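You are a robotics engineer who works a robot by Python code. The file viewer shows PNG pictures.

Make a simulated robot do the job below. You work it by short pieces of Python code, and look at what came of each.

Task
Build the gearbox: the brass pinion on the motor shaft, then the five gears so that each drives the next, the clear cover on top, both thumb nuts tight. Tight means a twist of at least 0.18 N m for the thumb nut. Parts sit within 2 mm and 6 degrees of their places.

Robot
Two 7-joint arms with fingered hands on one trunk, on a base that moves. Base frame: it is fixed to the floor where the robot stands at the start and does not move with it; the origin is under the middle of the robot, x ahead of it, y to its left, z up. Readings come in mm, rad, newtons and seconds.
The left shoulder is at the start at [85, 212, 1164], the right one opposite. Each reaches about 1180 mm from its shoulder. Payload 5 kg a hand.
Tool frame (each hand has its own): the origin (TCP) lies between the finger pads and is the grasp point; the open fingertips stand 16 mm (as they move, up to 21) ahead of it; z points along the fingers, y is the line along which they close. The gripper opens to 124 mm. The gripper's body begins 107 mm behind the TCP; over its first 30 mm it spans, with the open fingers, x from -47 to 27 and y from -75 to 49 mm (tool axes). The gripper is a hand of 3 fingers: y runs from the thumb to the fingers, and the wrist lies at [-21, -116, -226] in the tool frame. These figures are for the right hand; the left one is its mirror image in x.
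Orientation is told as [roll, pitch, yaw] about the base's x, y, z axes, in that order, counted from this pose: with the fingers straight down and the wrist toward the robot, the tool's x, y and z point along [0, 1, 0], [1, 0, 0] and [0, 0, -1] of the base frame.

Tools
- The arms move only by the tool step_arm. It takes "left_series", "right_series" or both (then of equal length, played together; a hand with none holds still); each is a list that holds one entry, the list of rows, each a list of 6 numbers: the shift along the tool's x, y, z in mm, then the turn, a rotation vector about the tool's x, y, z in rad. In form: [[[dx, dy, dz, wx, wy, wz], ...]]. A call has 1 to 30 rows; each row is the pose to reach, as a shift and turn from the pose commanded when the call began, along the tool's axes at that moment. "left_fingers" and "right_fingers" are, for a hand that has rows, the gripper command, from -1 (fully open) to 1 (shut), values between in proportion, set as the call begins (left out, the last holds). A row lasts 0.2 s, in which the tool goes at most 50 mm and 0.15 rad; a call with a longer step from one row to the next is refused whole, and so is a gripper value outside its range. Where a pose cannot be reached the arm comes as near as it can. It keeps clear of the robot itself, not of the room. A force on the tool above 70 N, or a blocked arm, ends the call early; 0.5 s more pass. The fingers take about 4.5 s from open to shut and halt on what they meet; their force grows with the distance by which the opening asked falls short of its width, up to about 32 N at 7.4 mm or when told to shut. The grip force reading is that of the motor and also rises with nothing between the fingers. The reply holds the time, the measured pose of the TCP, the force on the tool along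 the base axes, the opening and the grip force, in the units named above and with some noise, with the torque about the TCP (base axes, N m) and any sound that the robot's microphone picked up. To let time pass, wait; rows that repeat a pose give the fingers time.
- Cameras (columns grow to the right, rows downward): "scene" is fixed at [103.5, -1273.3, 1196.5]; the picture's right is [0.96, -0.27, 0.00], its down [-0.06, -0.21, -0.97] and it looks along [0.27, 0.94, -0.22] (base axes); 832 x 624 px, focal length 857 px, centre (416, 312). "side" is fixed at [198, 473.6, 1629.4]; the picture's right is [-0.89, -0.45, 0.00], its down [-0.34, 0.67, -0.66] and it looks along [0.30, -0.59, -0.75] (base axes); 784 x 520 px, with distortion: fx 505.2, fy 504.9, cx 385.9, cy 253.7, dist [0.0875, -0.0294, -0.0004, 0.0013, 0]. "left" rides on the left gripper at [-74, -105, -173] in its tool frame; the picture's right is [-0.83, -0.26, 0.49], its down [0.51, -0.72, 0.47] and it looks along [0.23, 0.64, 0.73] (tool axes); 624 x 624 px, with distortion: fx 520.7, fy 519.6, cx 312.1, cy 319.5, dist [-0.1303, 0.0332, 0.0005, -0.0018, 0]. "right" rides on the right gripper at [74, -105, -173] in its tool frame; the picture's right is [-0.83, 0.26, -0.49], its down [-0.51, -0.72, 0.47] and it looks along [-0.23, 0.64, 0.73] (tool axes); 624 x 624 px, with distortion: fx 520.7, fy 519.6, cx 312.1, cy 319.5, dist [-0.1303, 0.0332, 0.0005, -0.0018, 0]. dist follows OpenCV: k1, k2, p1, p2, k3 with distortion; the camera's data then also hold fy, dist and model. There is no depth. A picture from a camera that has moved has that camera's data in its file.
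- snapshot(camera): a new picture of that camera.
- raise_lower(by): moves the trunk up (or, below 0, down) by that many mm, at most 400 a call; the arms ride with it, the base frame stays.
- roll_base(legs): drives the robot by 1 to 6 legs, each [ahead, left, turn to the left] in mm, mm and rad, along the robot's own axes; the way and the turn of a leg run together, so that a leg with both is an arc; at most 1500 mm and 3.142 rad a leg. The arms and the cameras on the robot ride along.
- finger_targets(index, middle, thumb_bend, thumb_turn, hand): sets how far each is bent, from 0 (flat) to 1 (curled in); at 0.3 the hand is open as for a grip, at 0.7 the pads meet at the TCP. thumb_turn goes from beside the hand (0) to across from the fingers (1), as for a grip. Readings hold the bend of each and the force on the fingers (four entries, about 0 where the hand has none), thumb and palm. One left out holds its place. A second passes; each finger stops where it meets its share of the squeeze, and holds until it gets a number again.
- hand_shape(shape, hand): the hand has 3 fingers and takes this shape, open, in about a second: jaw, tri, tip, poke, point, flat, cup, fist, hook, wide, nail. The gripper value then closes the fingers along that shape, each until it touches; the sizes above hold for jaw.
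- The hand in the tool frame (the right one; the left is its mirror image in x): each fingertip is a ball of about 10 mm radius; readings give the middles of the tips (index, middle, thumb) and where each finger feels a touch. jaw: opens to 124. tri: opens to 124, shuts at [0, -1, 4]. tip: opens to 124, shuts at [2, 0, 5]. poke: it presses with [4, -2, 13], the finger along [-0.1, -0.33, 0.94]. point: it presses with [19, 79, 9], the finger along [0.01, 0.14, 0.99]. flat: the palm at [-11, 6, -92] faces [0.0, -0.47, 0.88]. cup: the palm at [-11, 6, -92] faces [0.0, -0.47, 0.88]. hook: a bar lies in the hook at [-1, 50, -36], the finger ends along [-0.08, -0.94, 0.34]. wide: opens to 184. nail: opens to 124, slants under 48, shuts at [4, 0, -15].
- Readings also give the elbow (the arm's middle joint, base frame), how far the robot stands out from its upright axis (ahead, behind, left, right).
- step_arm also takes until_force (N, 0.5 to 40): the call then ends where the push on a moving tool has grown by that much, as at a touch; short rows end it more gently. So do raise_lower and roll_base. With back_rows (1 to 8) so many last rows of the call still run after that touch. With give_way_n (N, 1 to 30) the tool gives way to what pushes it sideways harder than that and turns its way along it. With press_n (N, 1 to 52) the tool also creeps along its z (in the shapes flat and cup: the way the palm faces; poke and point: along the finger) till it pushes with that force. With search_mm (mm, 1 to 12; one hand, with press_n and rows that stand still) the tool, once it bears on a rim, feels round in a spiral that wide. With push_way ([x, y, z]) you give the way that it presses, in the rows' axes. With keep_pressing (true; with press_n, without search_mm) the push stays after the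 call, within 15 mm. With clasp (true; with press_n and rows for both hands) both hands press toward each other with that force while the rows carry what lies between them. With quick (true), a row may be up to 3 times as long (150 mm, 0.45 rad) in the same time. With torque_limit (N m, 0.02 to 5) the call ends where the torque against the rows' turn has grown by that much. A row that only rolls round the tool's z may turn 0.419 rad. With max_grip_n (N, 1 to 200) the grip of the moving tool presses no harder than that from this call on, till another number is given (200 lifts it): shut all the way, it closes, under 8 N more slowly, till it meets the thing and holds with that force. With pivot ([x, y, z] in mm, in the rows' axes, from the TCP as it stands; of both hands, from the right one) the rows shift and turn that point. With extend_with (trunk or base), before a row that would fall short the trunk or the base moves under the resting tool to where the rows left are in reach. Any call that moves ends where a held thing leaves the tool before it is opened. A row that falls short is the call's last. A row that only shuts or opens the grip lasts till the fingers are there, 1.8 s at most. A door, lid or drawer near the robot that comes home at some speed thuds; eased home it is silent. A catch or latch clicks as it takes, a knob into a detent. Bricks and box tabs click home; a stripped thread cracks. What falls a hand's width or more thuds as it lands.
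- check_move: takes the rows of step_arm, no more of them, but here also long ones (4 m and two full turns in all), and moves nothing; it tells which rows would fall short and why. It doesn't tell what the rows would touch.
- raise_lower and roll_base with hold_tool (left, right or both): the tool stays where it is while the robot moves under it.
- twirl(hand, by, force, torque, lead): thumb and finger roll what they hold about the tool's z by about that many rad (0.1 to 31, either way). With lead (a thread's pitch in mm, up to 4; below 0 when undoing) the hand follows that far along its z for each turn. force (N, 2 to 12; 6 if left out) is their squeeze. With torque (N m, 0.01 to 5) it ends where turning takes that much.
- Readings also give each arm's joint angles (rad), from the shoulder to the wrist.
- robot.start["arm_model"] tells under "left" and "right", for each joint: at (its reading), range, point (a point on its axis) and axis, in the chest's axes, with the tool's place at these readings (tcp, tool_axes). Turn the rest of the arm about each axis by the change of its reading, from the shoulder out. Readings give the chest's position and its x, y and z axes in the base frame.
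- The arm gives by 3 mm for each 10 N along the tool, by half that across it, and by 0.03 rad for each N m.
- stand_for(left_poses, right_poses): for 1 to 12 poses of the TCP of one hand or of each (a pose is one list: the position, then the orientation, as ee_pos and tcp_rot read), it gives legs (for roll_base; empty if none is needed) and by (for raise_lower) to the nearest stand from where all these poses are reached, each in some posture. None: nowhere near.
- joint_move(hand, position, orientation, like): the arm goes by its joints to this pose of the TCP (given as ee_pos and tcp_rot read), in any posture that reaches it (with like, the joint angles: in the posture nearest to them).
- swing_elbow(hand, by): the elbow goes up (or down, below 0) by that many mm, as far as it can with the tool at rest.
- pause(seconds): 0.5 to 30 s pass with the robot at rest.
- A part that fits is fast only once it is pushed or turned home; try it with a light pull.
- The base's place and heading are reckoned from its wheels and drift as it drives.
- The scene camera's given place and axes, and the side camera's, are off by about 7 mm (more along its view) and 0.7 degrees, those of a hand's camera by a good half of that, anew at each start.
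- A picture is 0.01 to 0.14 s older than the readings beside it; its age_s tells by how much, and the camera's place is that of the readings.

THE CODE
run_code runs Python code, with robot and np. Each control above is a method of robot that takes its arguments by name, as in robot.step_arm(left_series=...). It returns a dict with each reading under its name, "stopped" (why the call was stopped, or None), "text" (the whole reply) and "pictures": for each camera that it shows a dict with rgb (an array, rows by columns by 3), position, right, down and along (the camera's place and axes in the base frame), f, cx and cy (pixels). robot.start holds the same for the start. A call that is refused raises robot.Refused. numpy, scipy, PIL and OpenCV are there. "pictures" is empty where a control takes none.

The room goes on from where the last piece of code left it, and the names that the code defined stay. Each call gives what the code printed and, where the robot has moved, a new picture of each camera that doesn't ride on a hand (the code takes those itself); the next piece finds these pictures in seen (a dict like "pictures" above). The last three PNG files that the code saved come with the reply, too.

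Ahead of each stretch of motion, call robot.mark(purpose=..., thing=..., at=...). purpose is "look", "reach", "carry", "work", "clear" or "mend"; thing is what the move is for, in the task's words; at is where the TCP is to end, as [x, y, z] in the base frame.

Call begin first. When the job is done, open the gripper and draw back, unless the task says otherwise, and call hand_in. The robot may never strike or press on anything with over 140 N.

Request:
begin()

```text
The code runs in /workdir/runs/start0.
time_s: 0.0
left_ee_pos: [680.7, 131.9, 1029.0]
left_tcp_rot: [-0.001, 0.0, 0.001]
left_wrist_force: [-0.3, -0.5, 1.1]
left_torque: [-0.04, -0.05, -0.01]
left_finger_gap: 123.5
left_gripper_force: 0.0
left_shape: jaw
left_bend: [0.3, 0.3, 0.3, 0.97]
left_finger forces: [0.0, 0.0, 0.0, 0.0, 0.1, 0.0]
left_fingertips: [[-9.1, 70.9, 3.7], [16.1, 71.5, 4.4], [0.4, -72.4, 2.6]]
left_joint angles: [1.534, 0.581, -0.604, 2.176, 0.74, -2.011, 0.888]
left_elbow: [441.8, 459.7, 956.4]
right_ee_pos: [610.3, -393.2, 1128.8]
right_tcp_rot: [0.0, -0.002, 0.0]
right_wrist_force: [-0.5, -0.5, -0.6]
right_torque: [-0.02, -0.01, 0.04]
right_finger_gap: 123.7
right_gripper_force: 0.1
right_shape: jaw
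right_bend: [0.3, 0.3, 0.3, 0.97]
right_finger forces: [0.1, 0.0, 0.0, 0.0, 0.0, 0.0]
right_fingertips: [[8.9, 70.1, 3.9], [-15.9, 71.5, 5.2], [-0.3, -71.9, 3.0]]
right_joint angles: [0.567, 1.963, 0.232, 2.168, 1.597, -1.031, 0.761]
right_elbow: [120.9, -652.9, 1356.5]
trunk travel left (down, up): [-357.0, 206.0]
robot x, y, heading: [-1.2, 2.7, -0.002]
stands out: [776.0, 283.0, 549.0, 746.0]
chest position: [67.8, 0.3, 1173.8]
chest axes: [[0.8463, 0.0, -0.5327], [0.0, 1.0, 0.0], [0.5327, 0.0, 0.8463]]
at 0 s; pictures: scene, side
```

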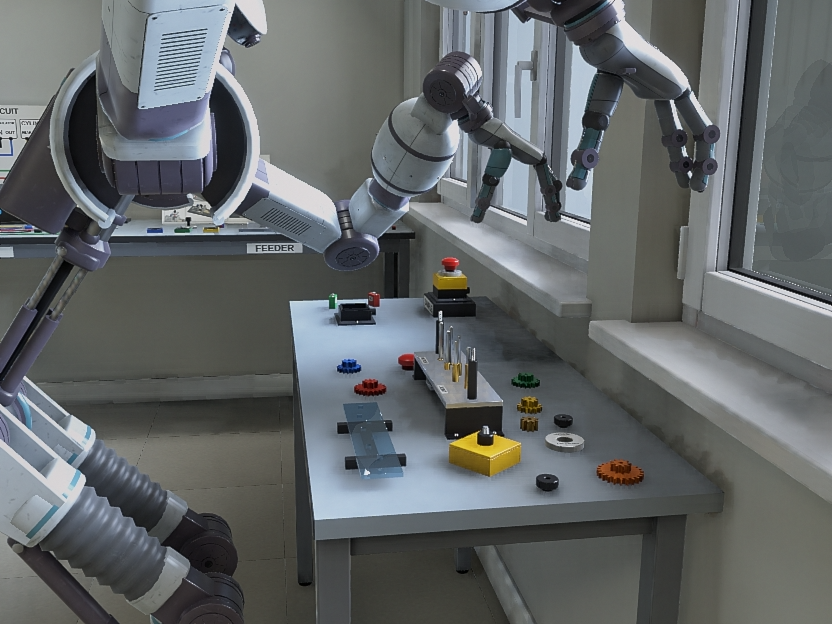

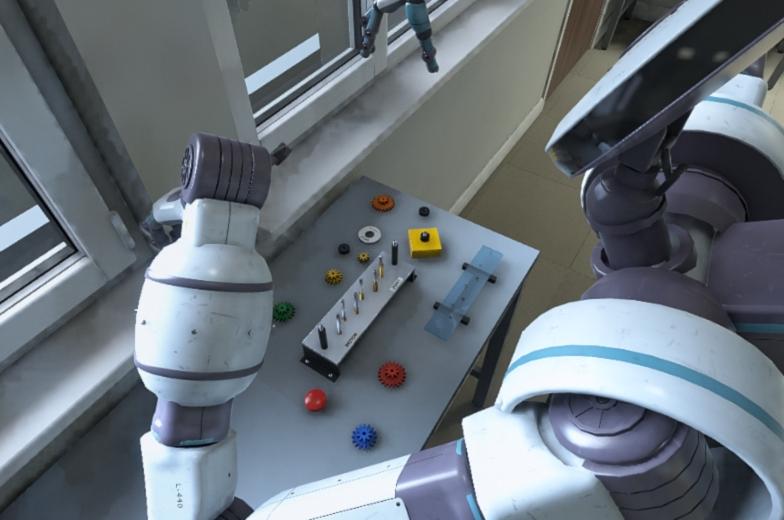

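```python
import cv2, json
from PIL import Image
print(robot.start.keys())
print(json.dumps(robot.start['arm_model'],default=str))
P={}
for c in ['scene','side','left','right']:
    r=robot.snapshot(camera=c)
    P[c]=r['pictures'][c]
    print(c,{k:v for k,v in P[c].items() if k!='rgb'})
def save(img,name): Image.fromarray(img).save(name)
def crop(p,x0,y0,x1,y1,s,name):
    im=p['rgb'] if isinstance(p,dict) else p
    c=cv2.resize(im[y0:y1,x0:x1],None,fx=s,fy=s,interpolation=cv2.INTER_CUBIC)
    save(c,name);return c
crop(P['scene'],310,290,670,510,4,'a.png')
crop(P['side'],260,180,540,460,4,'b.png')
save(np.hstack([P['left']['rgb'],P['right']['rgb']]),'c.png')
```

```text
dict_keys(['stopped', 'text', 'time_s', 'left_ee_pos', 'left_tcp_rot', 'left_wrist_force', 'left_torque', 'left_finger_gap', 'left_gripper_force', 'left_shape', 'left_bend', 'left_finger forces', 'left_fingertips', 'left_joint angles', 'left_elbow', 'right_ee_pos', 'right_tcp_rot', 'right_wrist_force', 'right_torque', 'right_finger_gap', 'right_gripper_force', 'right_shape', 'right_bend', 'right_finger forces', 'right_fingertips', 'right_joint angles', 'right_elbow', 'trunk travel left (down, up)', 'robot x, y, heading', 'stands out', 'chest position', 'chest axes', 'pictures', 'arm_model'])
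{"left": {"at": [1.5338, 0.58085, -0.60319, 2.1759, 0.73967, -2.0101, 0.88802], "range": [[-1.15192, 2.96706], [-0.40143, 2.56563], [-2.56563, 2.56563], [0.03491, 2.51327], [-2.86234, 2.86234], [-2.00713, 2.00713], [-3.00197, 3.00197]], "point": [[20.0, 127.9, 0.0], [20.0, 211.7, 0.0], [139.9, 290.5, -4.4], [431.9, 457.2, 14.4], [436.1, 364.5, 126.8], [377.7, 153.6, 332.5], [429.1, 153.6, 313.0]], "axis": [[0.0, -1.0, 0.0], [0.0369, 0.0, 0.9993], [-0.8355, -0.5487, 0.0308], [0.4306, -0.6885, -0.5835], [0.1944, 0.7021, -0.685], [-0.276, -0.6309, -0.7251], [-0.9346, 0.0001, 0.3556]], "slides": [false, false, false, false, false, false, false], "tcp": [595.8, 132.3, 203.3], "tool_axes": [[0.0001, 1.0, -0.0001], [0.8465, 0.0, 0.5324], [0.5324, -0.0001, -0.8465]]}, "right": {"at": [0.56723, 1.96402, 0.23178, 2.16805, 1.59733, -1.03166, 0.76149], "range": [[-1.15192, 2.96706], [-0.40143, 2.56563], [-2.56563, 2.56563], [0.03491, 2.51327], [-2.86234, 2.86234], [-2.00713, 2.00713], [-3.00197, 3.00197]], "point": [[20.0, -128.0, 0.0], [20.0, -211.7, 0.0], [-9.6, -344.3, 46.4], [-53.1, -650.5, 179.8], [54.0, -592.4, 259.9], [264.3, -414.6, 379.6], [315.7, -414.6, 360.1]], "axis": [[0.0, -1.0, 0.0], [-0.8434, 0.0, -0.5374], [-0.2059, -0.9237, 0.3232], [-0.6767, 0.373, 0.6348], [0.7003, 0.5922, 0.3986], [0.2452, -0.7239, 0.6448], [0.9349, 0.0004, -0.355]], "slides": [false, false, false, false, false, false, false], "tcp": [482.4, -393.1, 250.5], "tool_axes": [[-0.0003, 1.0, 0.0002], [0.8462, 0.0001, 0.5329], [0.5329, 0.0004, -0.8462]]}}
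scene {'position': array([  103.5, -1273.3,  1196.5]), 'right': array([ 0.9621, -0.2728,  0.    ]), 'down': array([-0.0608, -0.2145, -0.9748]), 'along': array([ 0.2659,  0.9379, -0.223 ]), 'f': 857.2, 'cx': 416.0, 'cy': 312.0, 'age_s': 0.044}
side {'position': array([ 198. ,  473.6, 1629.4]), 'right': array([-0.892 , -0.4521,  0.    ]), 'down': array([-0.3383,  0.6675, -0.6634]), 'along': array([ 0.2999, -0.5917, -0.7483]), 'f': 505.2, 'cx': 385.9, 'cy': 253.7, 'fy': 504.9, 'dist': array([ 0.0875, -0.0294, -0.0004,  0.0013,  0.    ]), 'model': 'radial', 'age_s': 0.033}
left {'position': array([ 576.3,   58.6, 1202. ]), 'right': array([-0.2619, -0.8303, -0.4919]), 'down': array([-0.721 ,  0.5071, -0.4721]), 'along': array([ 0.6415,  0.231 , -0.7315]), 'f': 520.7, 'cx': 312.1, 'cy': 319.5, 'fy': 519.6, 'dist': array([-0.1303,  0.0332,  0.0005, -0.0018,  0.    ]), 'model': 'radial', 'age_s': 0.049}
right {'position': array([ 505.3, -319.4, 1304.1]), 'right': array([ 0.262 , -0.8302,  0.4921]), 'down': array([-0.7217, -0.5071, -0.4713]), 'along': array([ 0.6408, -0.2317, -0.7319]), 'f': 520.7, 'cx': 312.1, 'cy': 319.5, 'fy': 519.6, 'dist': array([-0.1303,  0.0332,  0.0005, -0.0018,  0.    ]), 'model': 'radial', 'age_s': 0.02}
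at 0 s; pictures: a.png, b.png, c.png
```

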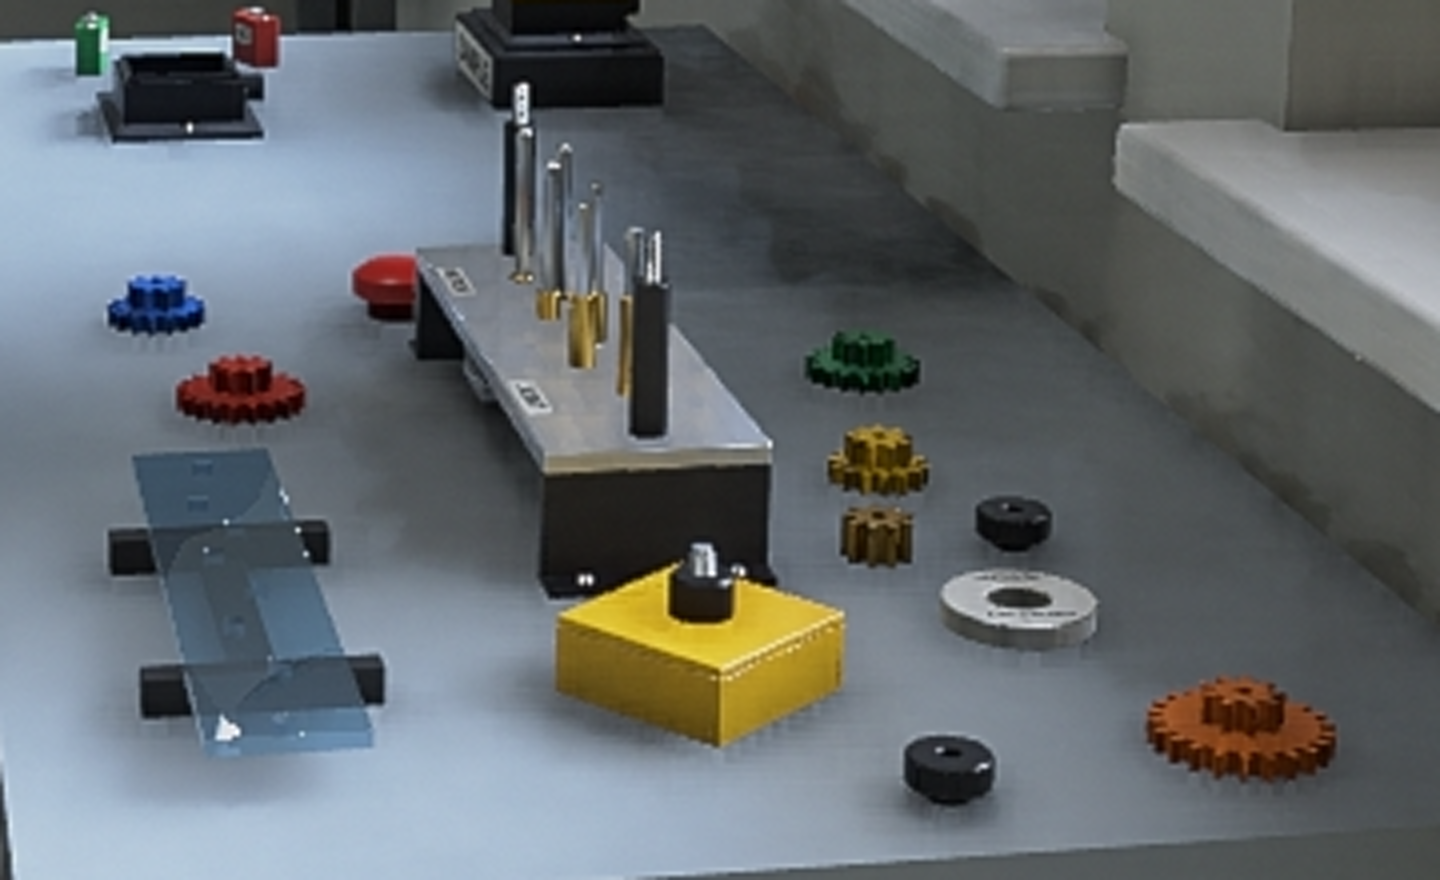

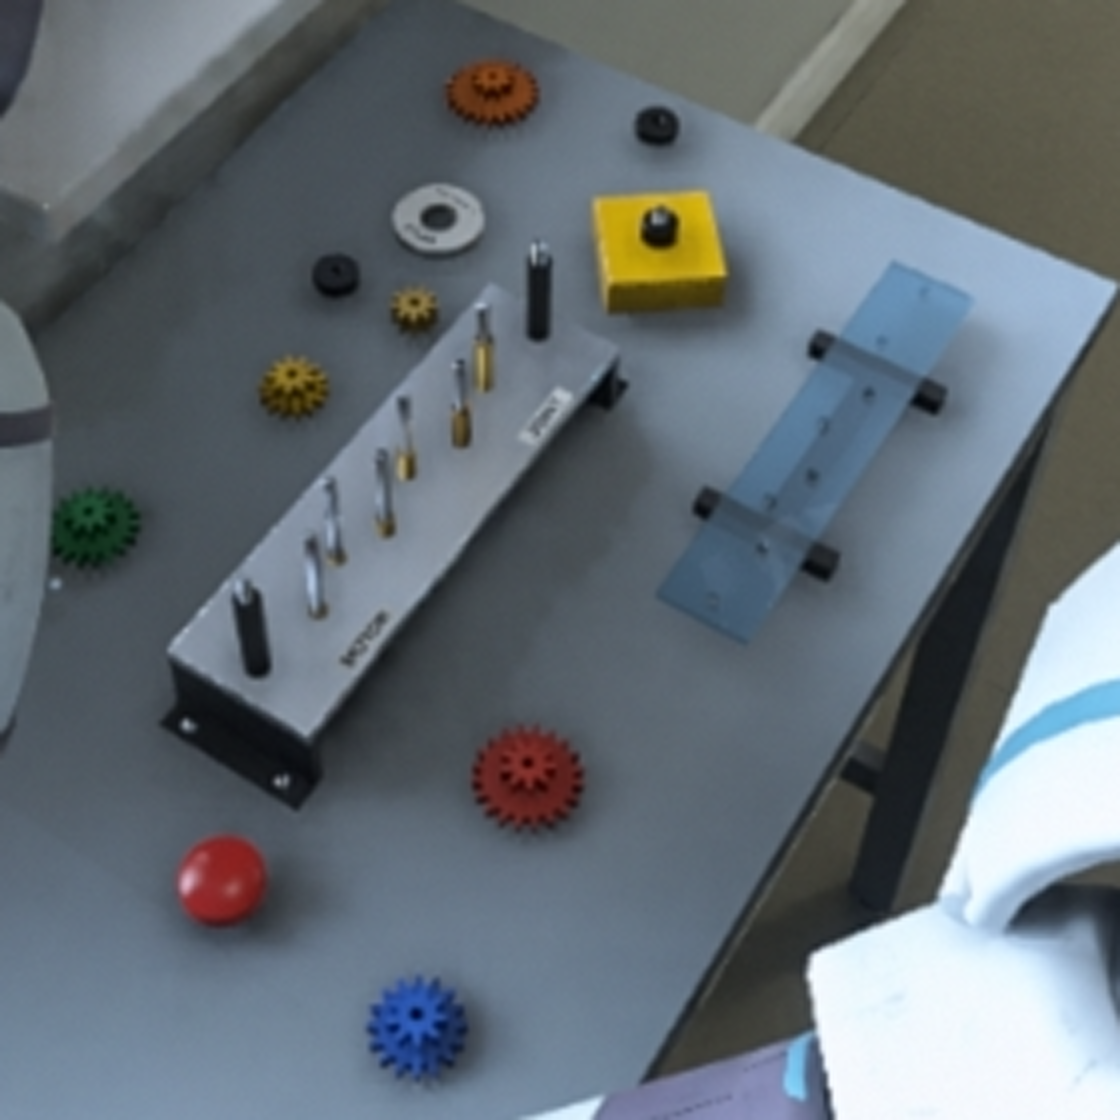

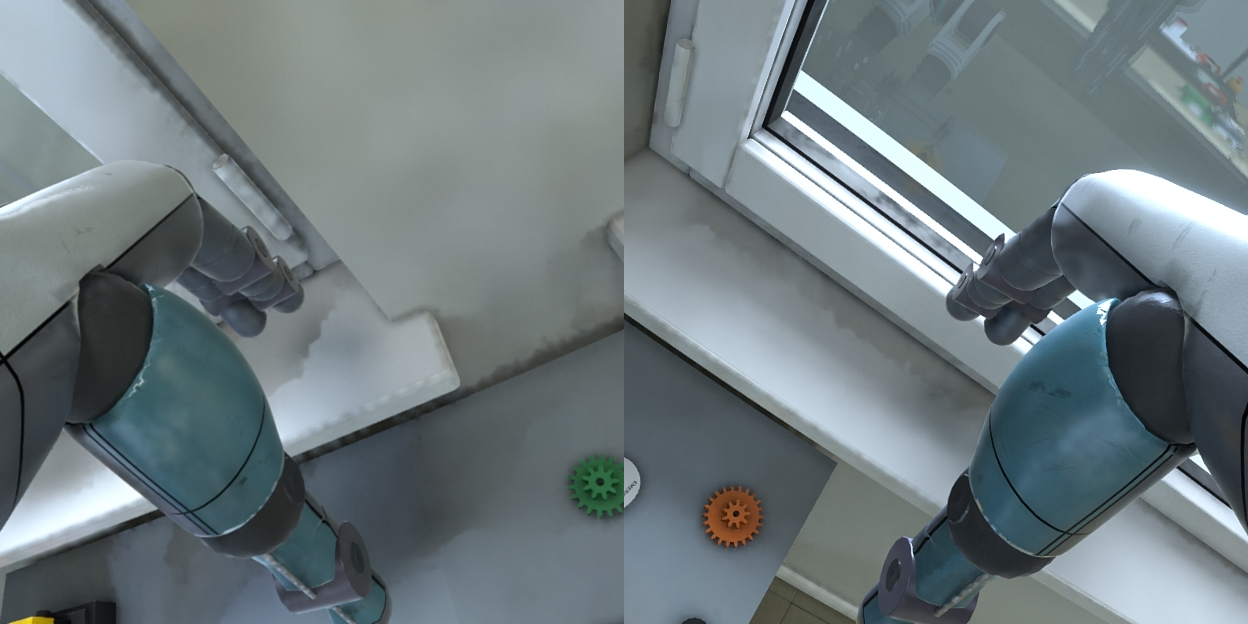

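```python
def Kd(p):
    K=np.array([[p['f'],0,p['cx']],[0,p.get('fy',p['f']),p['cy']],[0,0,1.]])
    return K,np.array(p.get('dist',np.zeros(5)),float)
def Rc(p): return np.array([p['right'],p['down'],p['along']],float)
def ray(p,uv):
    K,d=Kd(p)
    n=cv2.undistortPointsIter(np.array([[uv]],float),K,d,None,None,(3,100,1e-9))[0,0]
    v=Rc(p).T@np.array([n[0],n[1],1]);return np.array(p['position'],float),v/np.linalg.norm(v)
def proj(p,X):
    K,d=Kd(p);X=np.atleast_2d(np.array(X,float))
    Y=(X-p['position'])@Rc(p).T
    return cv2.projectPoints(Y,np.zeros(3),np.zeros(3),K,d)[0].reshape(-1,2)
def onz(p,uv,z):
    o,v=ray(p,uv);return o+v*(z-o[2])/v[2]
def tri(obs):
    A=np.zeros((3,3));b=np.zeros(3);rs=[]
    for p,uv in obs:
        o,v=ray(p,uv);M=np.eye(3)-np.outer(v,v);A+=M;b+=M@o;rs.append((o,M))
    X=np.linalg.solve(A,b)
    return X,[round(float(np.linalg.norm(M@(X-o))),1) for o,M in rs]
np.set_printoptions(precision=2,suppress=True,linewidth=150)
def avg(c,n=8):
    ims=[robot.snapshot(camera=c)['pictures'][c] for i in range(n)]
    p=dict(ims[-1]);p['rgb']=np.mean([i['rgb'] for i in ims],0).round().astype(np.uint8)
    for k in ['position','right','down','along']: p[k]=np.mean([i[k] for i in ims],0)
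    return p
S0=avg('scene',12);D0=avg('side',12);L0=avg('left');R0=avg('right')
a=lambda x,y:(310+x/4-.375,290+y/4-.375)
b=lambda x,y:(260+x/4-.375,180+y/4-.375)
pts={'orange':((1243,688),(492,76)),'nutA':((949,751),(657,119)),'nutB':((1013,509),(336,270)),'pinion':((877,515),(414,303)),'yellow':((878,433),(293,373)),'green':((863,339),(89,513)),'red':((241,362),(528,765)),'blue':((157,281),(416,1016)),
'postM':((521,85),(241,581)),'postJ':((654,233),(539,243)),'cNL':((417,250),(311,738)),'cNR':((545,457),(620,345)),'cFR':((771,443),(493,284)),
's0':((525,130),(311,538)),'s1':((565,146),(329,480)),'s2':((555,163),(381,451)),'s3':((597,184),(404,398)),'s4':((585,204),(459,361)),'s5':((635,229),(483,306)),
'cov1':((133,455),(748,643)),'cov2':((268,449),(656,596)),'cov3':((373,735),(895,262)),'cov4':((205,742),(973,295))}
for k,(u,v) in pts.items(): print(k,*tri([(S0,a(*u)),(D0,b(*v))]))
print(tri([(S0,a(1243,688)),(D0,b(492,76)),(R0,(112,514))]))
print(tri([(S0,a(863,339)),(D0,b(89,513)),(L0,(600,481))]))
crop(S0,400,300,520,450,8,'a.png')
crop(D0,295,230,425,390,8,'b.png')
save(np.hstack([crop(L0,544,445,624,525,8,'c.png'),crop(R0,70,475,150,555,8,'c.png')]),'c.png')
```

```text
orange [ 631.51 -365.8   770.26] [1.7, 1.7]
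nutA [ 524.26 -379.73  767.5 ] [1.6, 1.6]
nutB [ 638.8  -182.45  765.59] [1.6, 1.6]
pinion [ 585.94 -179.39  767.26] [1.4, 1.4]
yellow [ 619.25 -101.98  770.49] [1.3, 1.3]
green [666.54  24.31 767.4 ] [1.4, 1.4]
red [399.83  52.1  770.76] [0.2, 0.2]
blue [390.25 179.56 770.91] [0.3, 0.3]
postM [529.01  79.62 874.09] [0.2, 0.2]
postJ [ 501.99 -163.66  874.85] [0.5, 0.5]
cNL [488.2   98.71 799.4 ] [0.5, 0.5]
cNR [ 458.58 -178.06  800.63] [0.8, 0.8]
cFR [ 539.92 -186.55  800.81] [0.2, 0.2]
s0 [517.85  39.98 864.12] [0.7, 0.7]
s1 [525.83   8.65 864.64] [0.2, 0.2]
s2 [512.84 -17.34 864.55] [0.2, 0.2]
s3 [519.01 -50.97 863.81] [0.3, 0.3]
s4 [504.55 -82.16 865.21] [0.7, 0.7]
s5 [ 511.06 -120.02  864.69] [0.4, 0.4]
cov1 [333.14 -55.44 772.09] [0.5, 0.5]
cov2 [384.46 -60.32 771.28] [0.5, 0.5]
cov3 [ 354.31 -329.74  771.1 ] [0.0, 0.0]
cov4 [ 304.92 -323.54  772.58] [1.6, 1.6]
(array([ 630.46, -366.31,  770.26]), [1.0, 2.6, 1.7])
(array([667.67,  25.16, 767.29]), [2.1, 1.4, 1.9])
at 0 s; pictures: a.png, b.png, c.png
```

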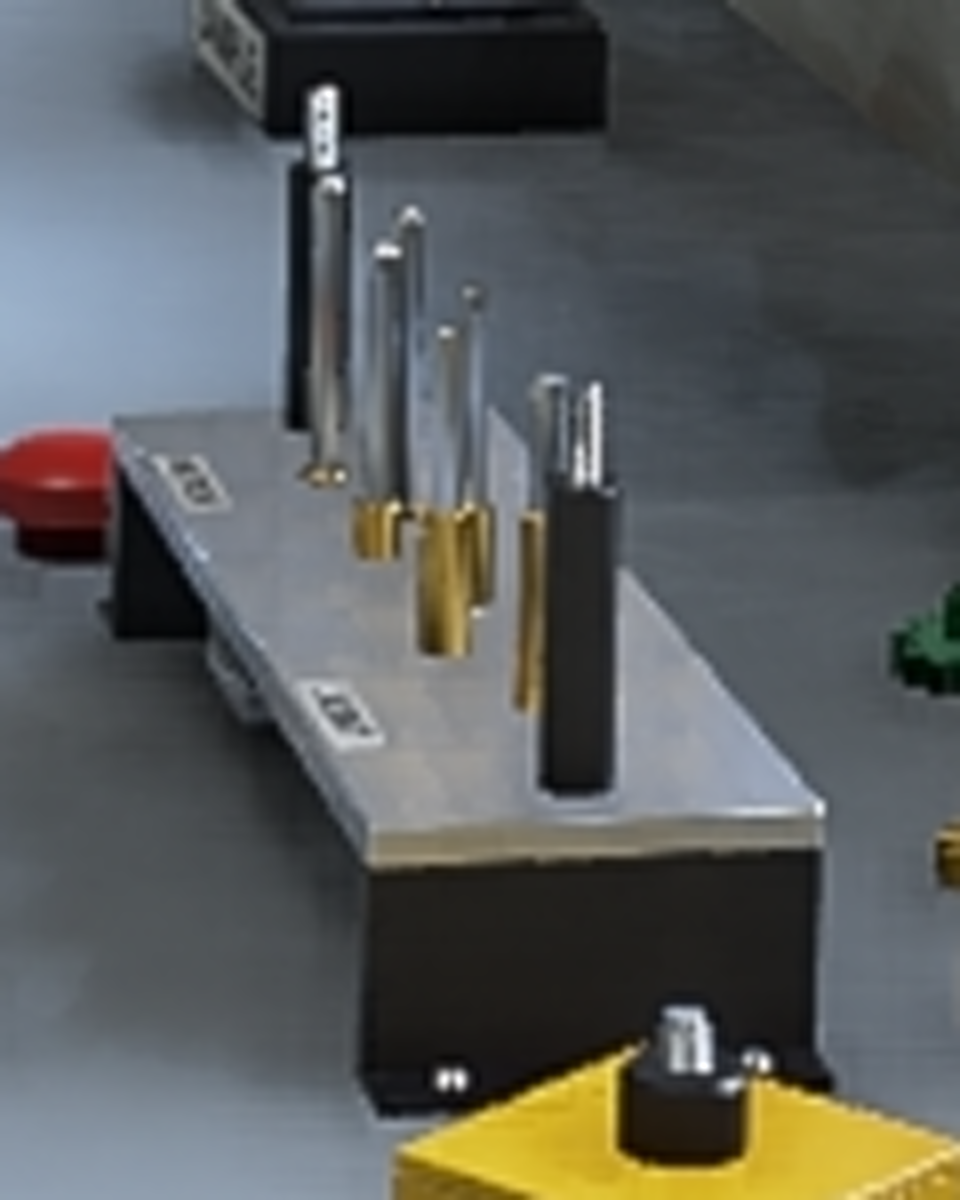

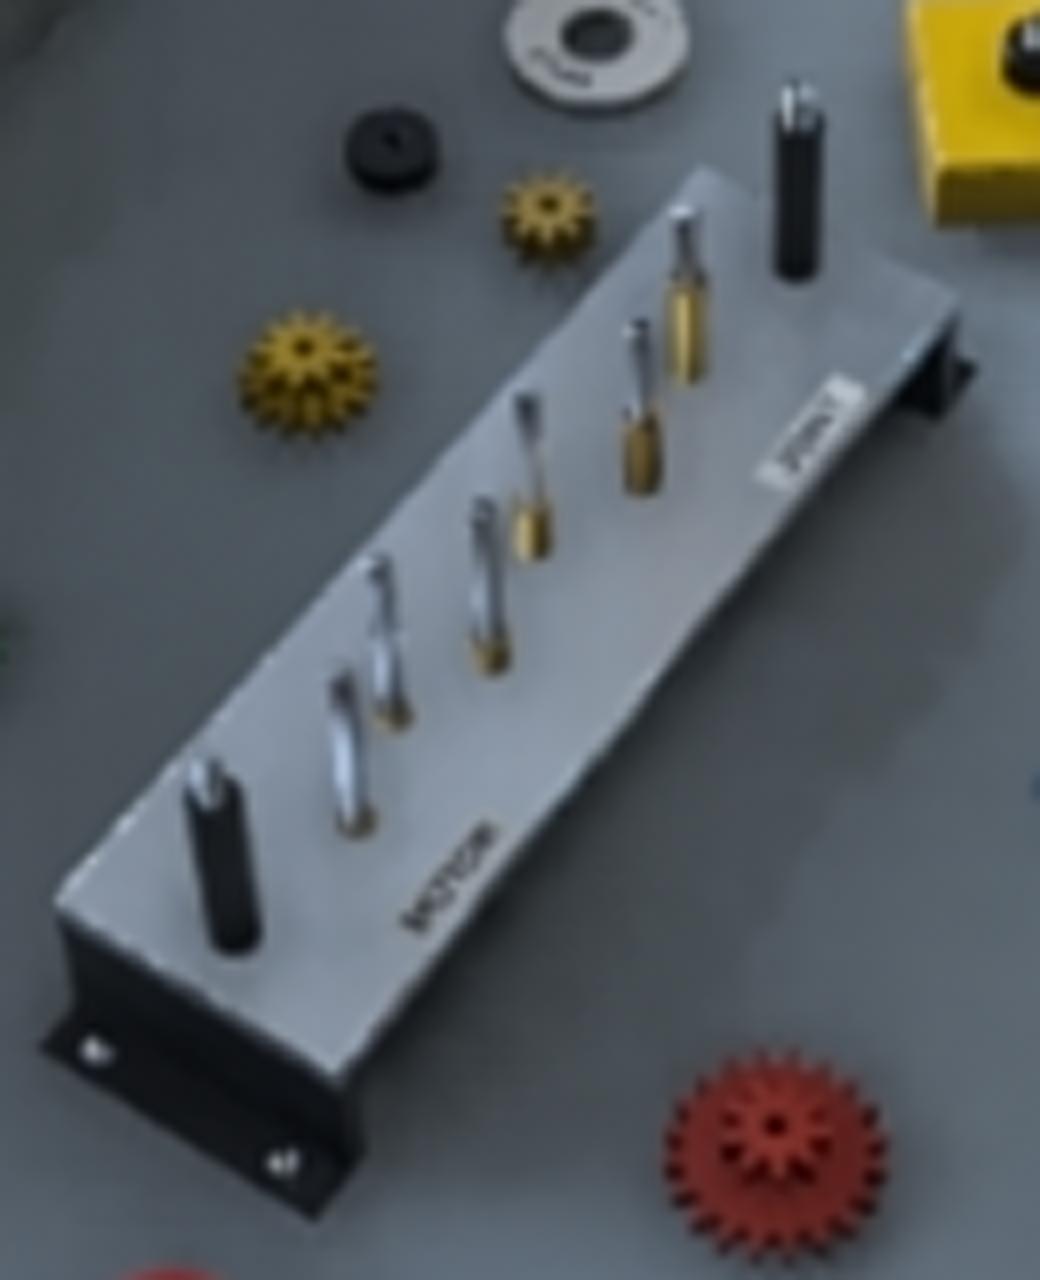

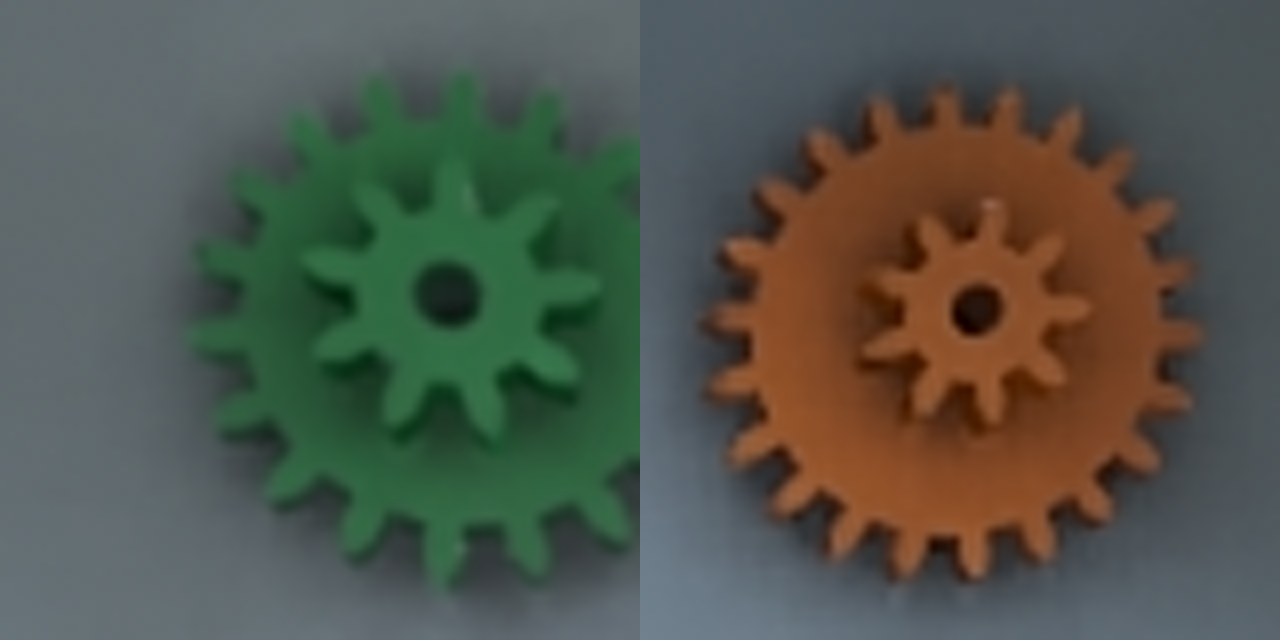

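```python
def rect(p,c,z,hw,s=10,hh=None):
    # top view: up = +x, right = -y
    hh=hh or hw
    u=(np.arange(int(2*hw*s))+.5)/s-hw; v=(np.arange(int(2*hh*s))+.5)/s-hh
    U,V=np.meshgrid(u,v)
    X=np.stack([c[0]-V,c[1]-U,np.full_like(U,z)],-1).reshape(-1,3)
    m=fproj(p,X).reshape(U.shape+(2,)).astype(np.float32)
    return cv2.remap(p['rgb'],m[...,0],m[...,1],cv2.INTER_CUBIC)
def fproj(p,X):
    K,d=Kd(p);Y=(np.atleast_2d(X)-p['position'])@Rc(p).T
    x=Y[:,0]/Y[:,2];y=Y[:,1]/Y[:,2];r=x*x+y*y;k=1+d[0]*r+d[1]*r*r+d[4]*r**3
    xd=x*k+2*d[2]*x*y+d[3]*(r+2*x*x);yd=y*k+d[2]*(r+2*y*y)+2*d[3]*x*y
    return np.stack([K[0,0]*xd+K[0,2],K[1,1]*yd+K[1,2]],-1)
T={k:tri([(S0,a(*u)),(D0,b(*v))])[0] for k,(u,v) in pts.items()}
ims=[]
for k in ['pinion','yellow','blue','green','red','orange']:
    c=onz(D0,b(*pts[k][1]),T[k][2])
    ims.append(rect(D0,c,758 if k!='pinion' else 767,40,6))
save(np.vstack([np.hstack(ims[:3]),np.hstack(ims[3:])]),'a.png')
crop(S0,500,360,660,500,8,'b.png')
save(rect(D0,(345,-192),772,160,5,60),'c.png')
```

```text
at 0 s; pictures: a.png, b.png, c.png
```

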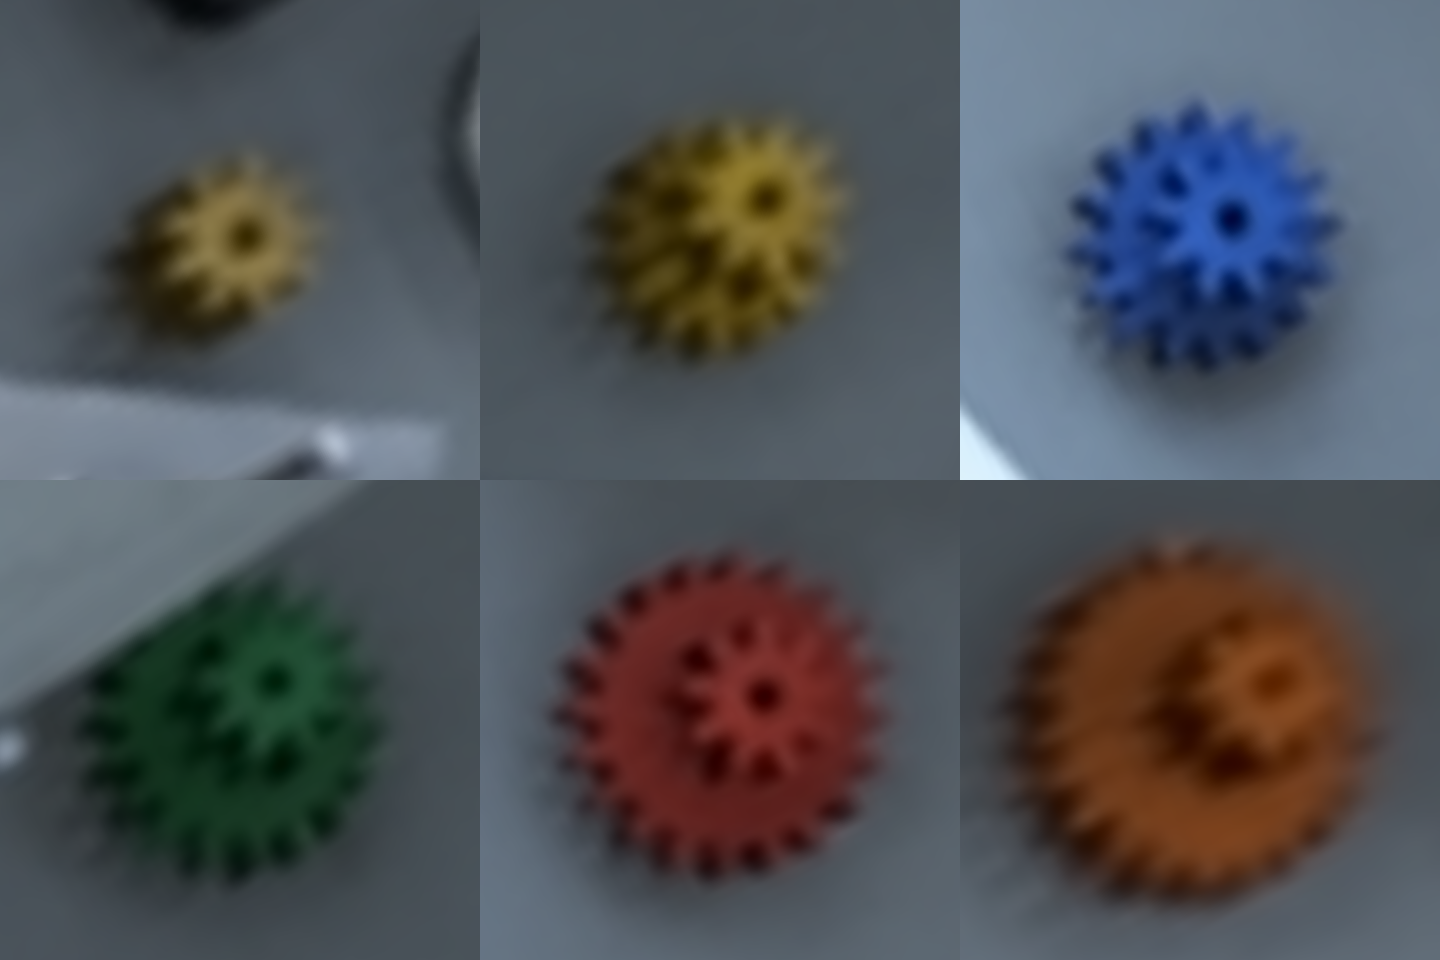

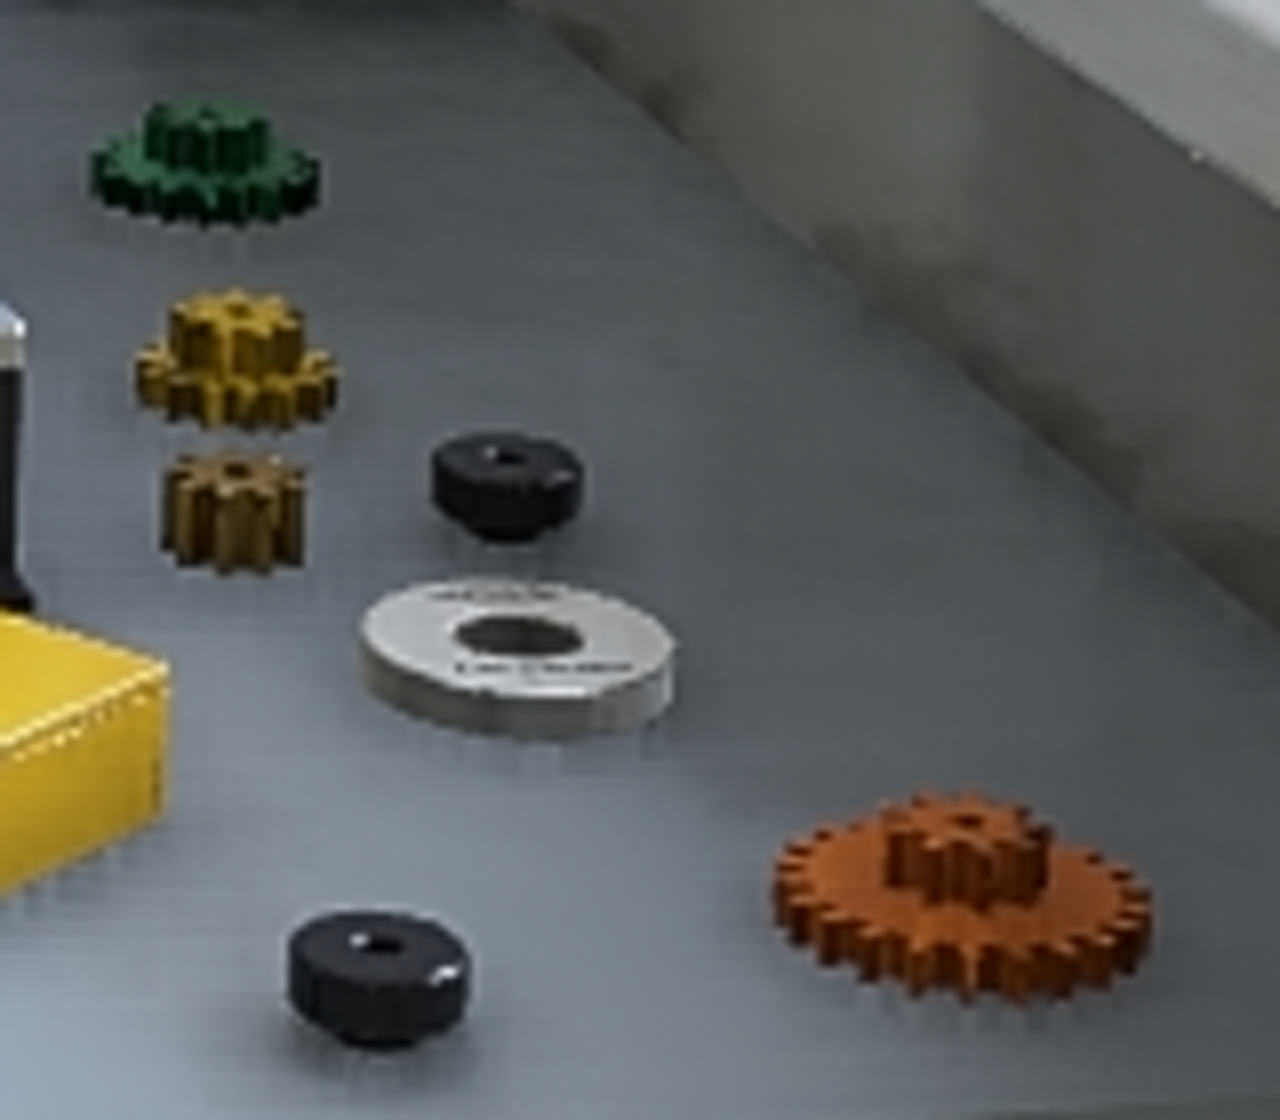

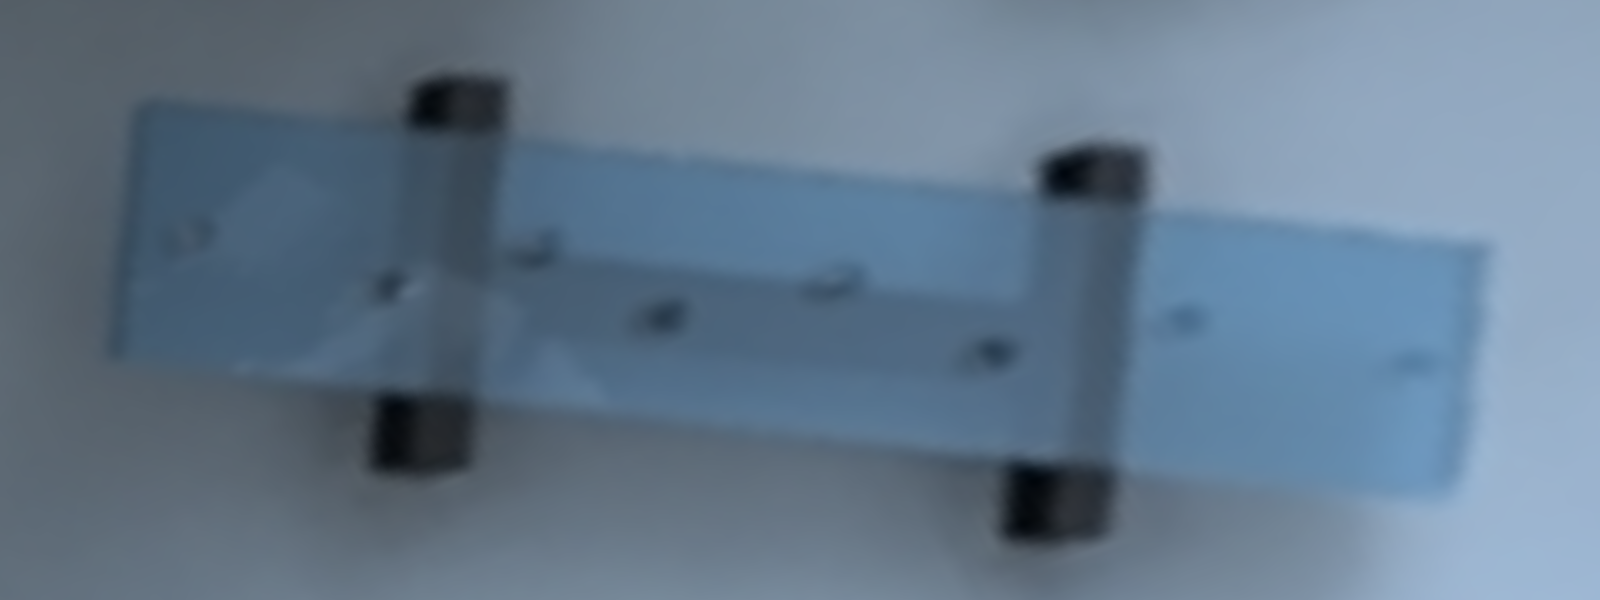

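```python
from scipy.spatial.transform import Rotation as Ro, Slerp
RT0=np.array([[0,1,0],[1,0,0],[0,0,-1.]]).T
def Rt(rpy): return Ro.from_euler('xyz',rpy).as_matrix()@RT0
rs=[robot.snapshot(camera='right') for i in range(6)]
print(rs[0].keys()); print(rs[0]['text'])
for r in rs: print(r.get('right_ee_pos'),r.get('right_tcp_rot'),r['pictures']['right']['position'],r['pictures']['right']['along']*100)
for h,ps in [('right',[[586,-179,765,0,0,1.0],[518,40,815,0,0,0],[518,40,900,0,0,0],[619,-102,770,0,0,.5],[631,-366,770,0,0,0],[345,-192,775,0,0,-.11],[515,-42,900,0,0,-.11],[524,-380,765,0,0,0],[529,80,890,0,0,0.3]]),('left',[[390,180,770,0,0,0],[400,52,770,0,0,0],[667,25,770,0,0,0],[526,9,900,0,0,-.11],[505,-82,900,0,0,-.11]])]:
    print(robot.stand_for(**{h+'_poses':ps})['text'])
```

```text
dict_keys(['stopped', 'text', 'taken', 'pictures'])
taken
None None [ 505.3 -319.4 1304.1] [ 64.08 -23.17 -73.19]
None None [ 505.3 -319.4 1304.1] [ 64.08 -23.17 -73.19]
None None [ 505.3 -319.4 1304.1] [ 64.08 -23.17 -73.19]
None None [ 505.3 -319.4 1304.1] [ 64.08 -23.17 -73.19]
None None [ 505.3 -319.4 1304.1] [ 64.08 -23.17 -73.19]
None None [ 505.3 -319.4 1304.1] [ 64.08 -23.17 -73.19]
legs: []
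by: 200.0
legs: []
by: 200.0
at 0 s; pictures: scene, side
```

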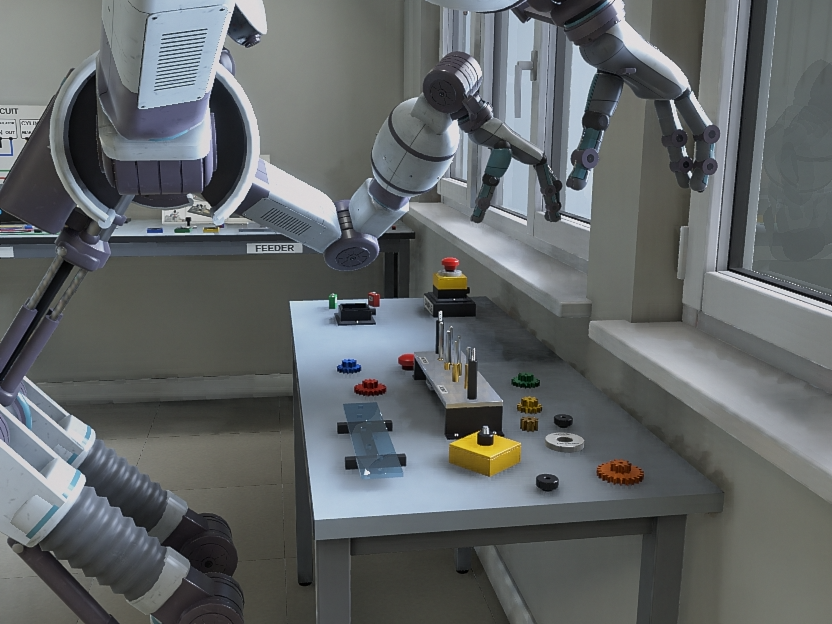

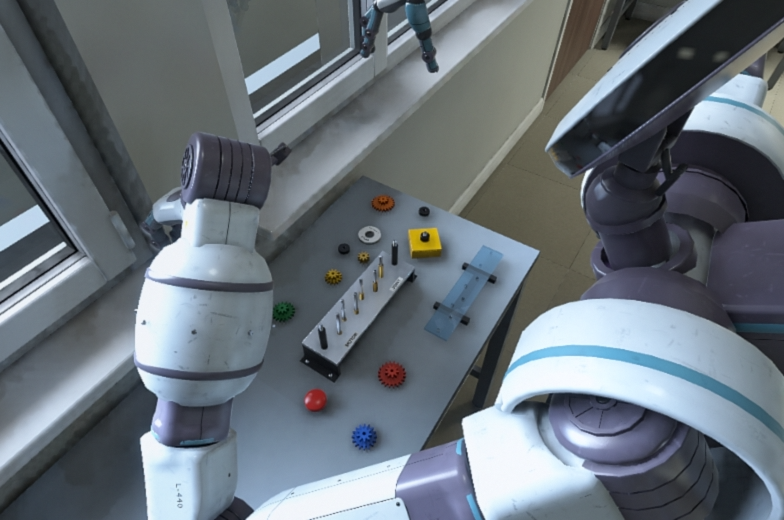

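```python
LAST=robot.start
def pose(h,r=None):
    r=r or LAST
    return np.array(r[h+'_ee_pos'],float),Rt(r[h+'_tcp_rot'])
def rel(p0,R0_,p,R): return list(map(float,R0_.T@(np.array(p)-p0)))+list(map(float,Ro.from_matrix(R0_.T@R).as_rotvec()))
def chk(h,ps):
    p0,R0_=pose(h)
    return robot.check_move(**{h+'_series':[[rel(p0,R0_,q[:3],Rt(q[3:])) for q in ps]]})['text']
for h,ps in [('right',[[586,-179,765,0,0,1.0],[518,40,815,0,0,0],[518,40,900,0,0,0],[518,40,900,0,0,0.4],[619,-102,770,0,0,.5],[631,-366,770,0,0,0],[345,-192,775,0,0,-.11],[515,-42,900,0,0,-.11],[524,-380,765,0,0,0],[529,80,890,0,0,0.3],[390,180,770,0,0,1],[400,52,770,0,0,1],[667,25,770,0,0,0.5]]),('left',[[390,180,770,0,0,0],[400,52,770,0,0,0],[667,25,770,0,0,0],[526,9,900,0,0,-.11],[505,-82,900,0,0,-.11]])]:
    for q in ps:
        print(h,q,robot.stand_for(**{h+'_poses':[q]})['text'].replace('\n',' '),'|',chk(h,[q]).replace('\n',' '))
```

```text
right [586, -179, 765, 0, 0, 1.0] legs: [] by: 0.0 | every row is in reach right fingertips at the last pose, as now bent (base frame): [[616.0, -114.0, 762.0], [637.0, -127.0, 761.0], [546.0, -239.0, 764.0]]
right [518, 40, 815, 0, 0, 0] legs: [] by: 0.0 | right hand would fall short: row 1 (row 1: joint 1, 2 at its end (1 is at the shoulder); short by 38.0 mm and 0.0 rad; another posture of the arm reaches the last pose; with extend_with the robot looks for a place from which the rows are in reach) right fingertips at the last pose, as now bent (base frame): [[588.0, 49.0, 812.0], [589.0, 24.0, 811.0], [445.0, 40.0, 814.0]]
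right [518, 40, 900, 0, 0, 0] legs: [] by: 0.0 | right hand would fall short: row 1 (row 1: joint 2 at its end (1 is at the shoulder); short by 35.0 mm and 0.0 rad; another posture of the arm reaches the last pose; with extend_with the robot looks for a place from which the rows are in reach) right fingertips at the last pose, as now bent (base frame): [[588.0, 49.0, 897.0], [589.0, 24.0, 896.0], [445.0, 40.0, 899.0]]
right [518, 40, 900, 0, 0, 0.4] legs: [] by: 0.0 | every row is in reach right fingertips at the last pose, as now bent (base frame): [[579.0, 76.0, 897.0], [590.0, 53.0, 896.0], [451.0, 12.0, 899.0]]
right [619, -102, 770, 0, 0, 0.5] legs: [] by: 0.0 | every row is in reach right fingertips at the last pose, as now bent (base frame): [[676.0, -60.0, 767.0], [689.0, -81.0, 766.0], [555.0, -136.0, 769.0]]
right [631, -366, 770, 0, 0, 0] legs: [] by: 0.0 | every row is in reach right fingertips at the last pose, as now bent (base frame): [[701.0, -357.0, 767.0], [702.0, -382.0, 766.0], [558.0, -366.0, 769.0]]
right [345, -192, 775, 0, 0, -0.11] legs: [] by: 200.0 | right hand would fall short: row 1 (row 1: joint 4 at its end (1 is at the shoulder); short by 325.0 mm and 0.07 rad; the last pose is in reach with the trunk moved by 150.0 mm; with extend_with the robot looks for a place from which the rows are in reach) right fingertips at the last pose, as now bent (base frame): [[416.0, -191.0, 772.0], [414.0, -216.0, 771.0], [272.0, -184.0, 774.0]]
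right [515, -42, 900, 0, 0, -0.11] legs: [] by: 0.0 | right hand would fall short: row 1 (row 1: joint 4 at its end (1 is at the shoulder); short by 166.0 mm and 0.035 rad; the last pose is in reach with the trunk moved by 50.0 mm; with extend_with the robot looks for a place from which the rows are in reach) right fingertips at the last pose, as now bent (base frame): [[586.0, -41.0, 897.0], [584.0, -66.0, 896.0], [443.0, -34.0, 899.0]]
right [524, -380, 765, 0, 0, 0] legs: [] by: 0.0 | every row is in reach right fingertips at the last pose, as now bent (base frame): [[594.0, -371.0, 762.0], [595.0, -396.0, 761.0], [451.0, -380.0, 764.0]]
right [529, 80, 890, 0, 0, 0.3] legs: [] by: 0.0 | right hand would fall short: row 1 (row 1: joint 2 at its end (1 is at the shoulder); short by 40.0 mm and 0.017 rad; another posture of the arm reaches the last pose; with extend_with the robot looks for a place from which the rows are in reach) right fingertips at the last pose, as now bent (base frame): [[593.0, 110.0, 887.0], [602.0, 86.0, 886.0], [459.0, 59.0, 889.0]]
right [390, 180, 770, 0, 0, 1] legs: [] by: 0.0 | right hand would fall short: row 1 (row 1: joint 4 at its end (1 is at the shoulder); short by 460.0 mm and 0.646 rad; another posture of the arm reaches the last pose; with extend_with the robot looks for a place from which the rows are in reach) right fingertips at the last pose, as now bent (base frame): [[420.0, 245.0, 767.0], [441.0, 232.0, 766.0], [350.0, 120.0, 769.0]]
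right [400, 52, 770, 0, 0, 1] legs: [] by: 0.0 | right hand would fall short: row 1 (row 1: joint 4 at its end (1 is at the shoulder); short by 370.0 mm and 0.611 rad; the last pose is in reach with the trunk moved by 50.0 mm; with extend_with the robot looks for a place from which the rows are in reach) right fingertips at the last pose, as now bent (base frame): [[430.0, 117.0, 767.0], [451.0, 104.0, 766.0], [360.0, -8.0, 769.0]]
right [667, 25, 770, 0, 0, 0.5] legs: [] by: 0.0 | every row is in reach right fingertips at the last pose, as now bent (base frame): [[724.0, 67.0, 767.0], [737.0, 46.0, 766.0], [603.0, -9.0, 769.0]]
left [390, 180, 770, 0, 0, 0] legs: [] by: 200.0 | left hand would fall short: row 1 (row 1: joint 4 at its end (1 is at the shoulder); short by 220.0 mm and 0.0 rad; the last pose is in reach with the trunk moved by 150.0 mm; with extend_with the robot looks for a place from which the rows are in reach) left fingertips at the last pose, as now bent (base frame): [[461.0, 172.0, 766.0], [461.0, 197.0, 765.0], [318.0, 181.0, 768.0]]
left [400, 52, 770, 0, 0, 0] legs: [] by: 100.0 | left hand would fall short: row 1 (row 1: joint 4 at its end (1 is at the shoulder); short by 193.0 mm and 0.0 rad; the last pose is in reach with the trunk moved by 100.0 mm; with extend_with the robot looks for a place from which the rows are in reach) left fingertips at the last pose, as now bent (base frame): [[471.0, 44.0, 766.0], [471.0, 69.0, 765.0], [328.0, 53.0, 768.0]]
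left [667, 25, 770, 0, 0, 0] legs: [] by: 0.0 | every row is in reach left fingertips at the last pose, as now bent (base frame): [[738.0, 17.0, 766.0], [738.0, 42.0, 765.0], [595.0, 26.0, 768.0]]
left [526, 9, 900, 0, 0, -0.11] legs: [] by: 0.0 | every row is in reach left fingertips at the last pose, as now bent (base frame): [[595.0, -7.0, 896.0], [598.0, 18.0, 895.0], [454.0, 18.0, 898.0]]
left [505, -82, 900, 0, 0, -0.11] legs: [] by: 0.0 | every row is in reach left fingertips at the last pose, as now bent (base frame): [[574.0, -98.0, 896.0], [577.0, -73.0, 895.0], [433.0, -73.0, 898.0]]
at 0 s; pictures: scene, side
```

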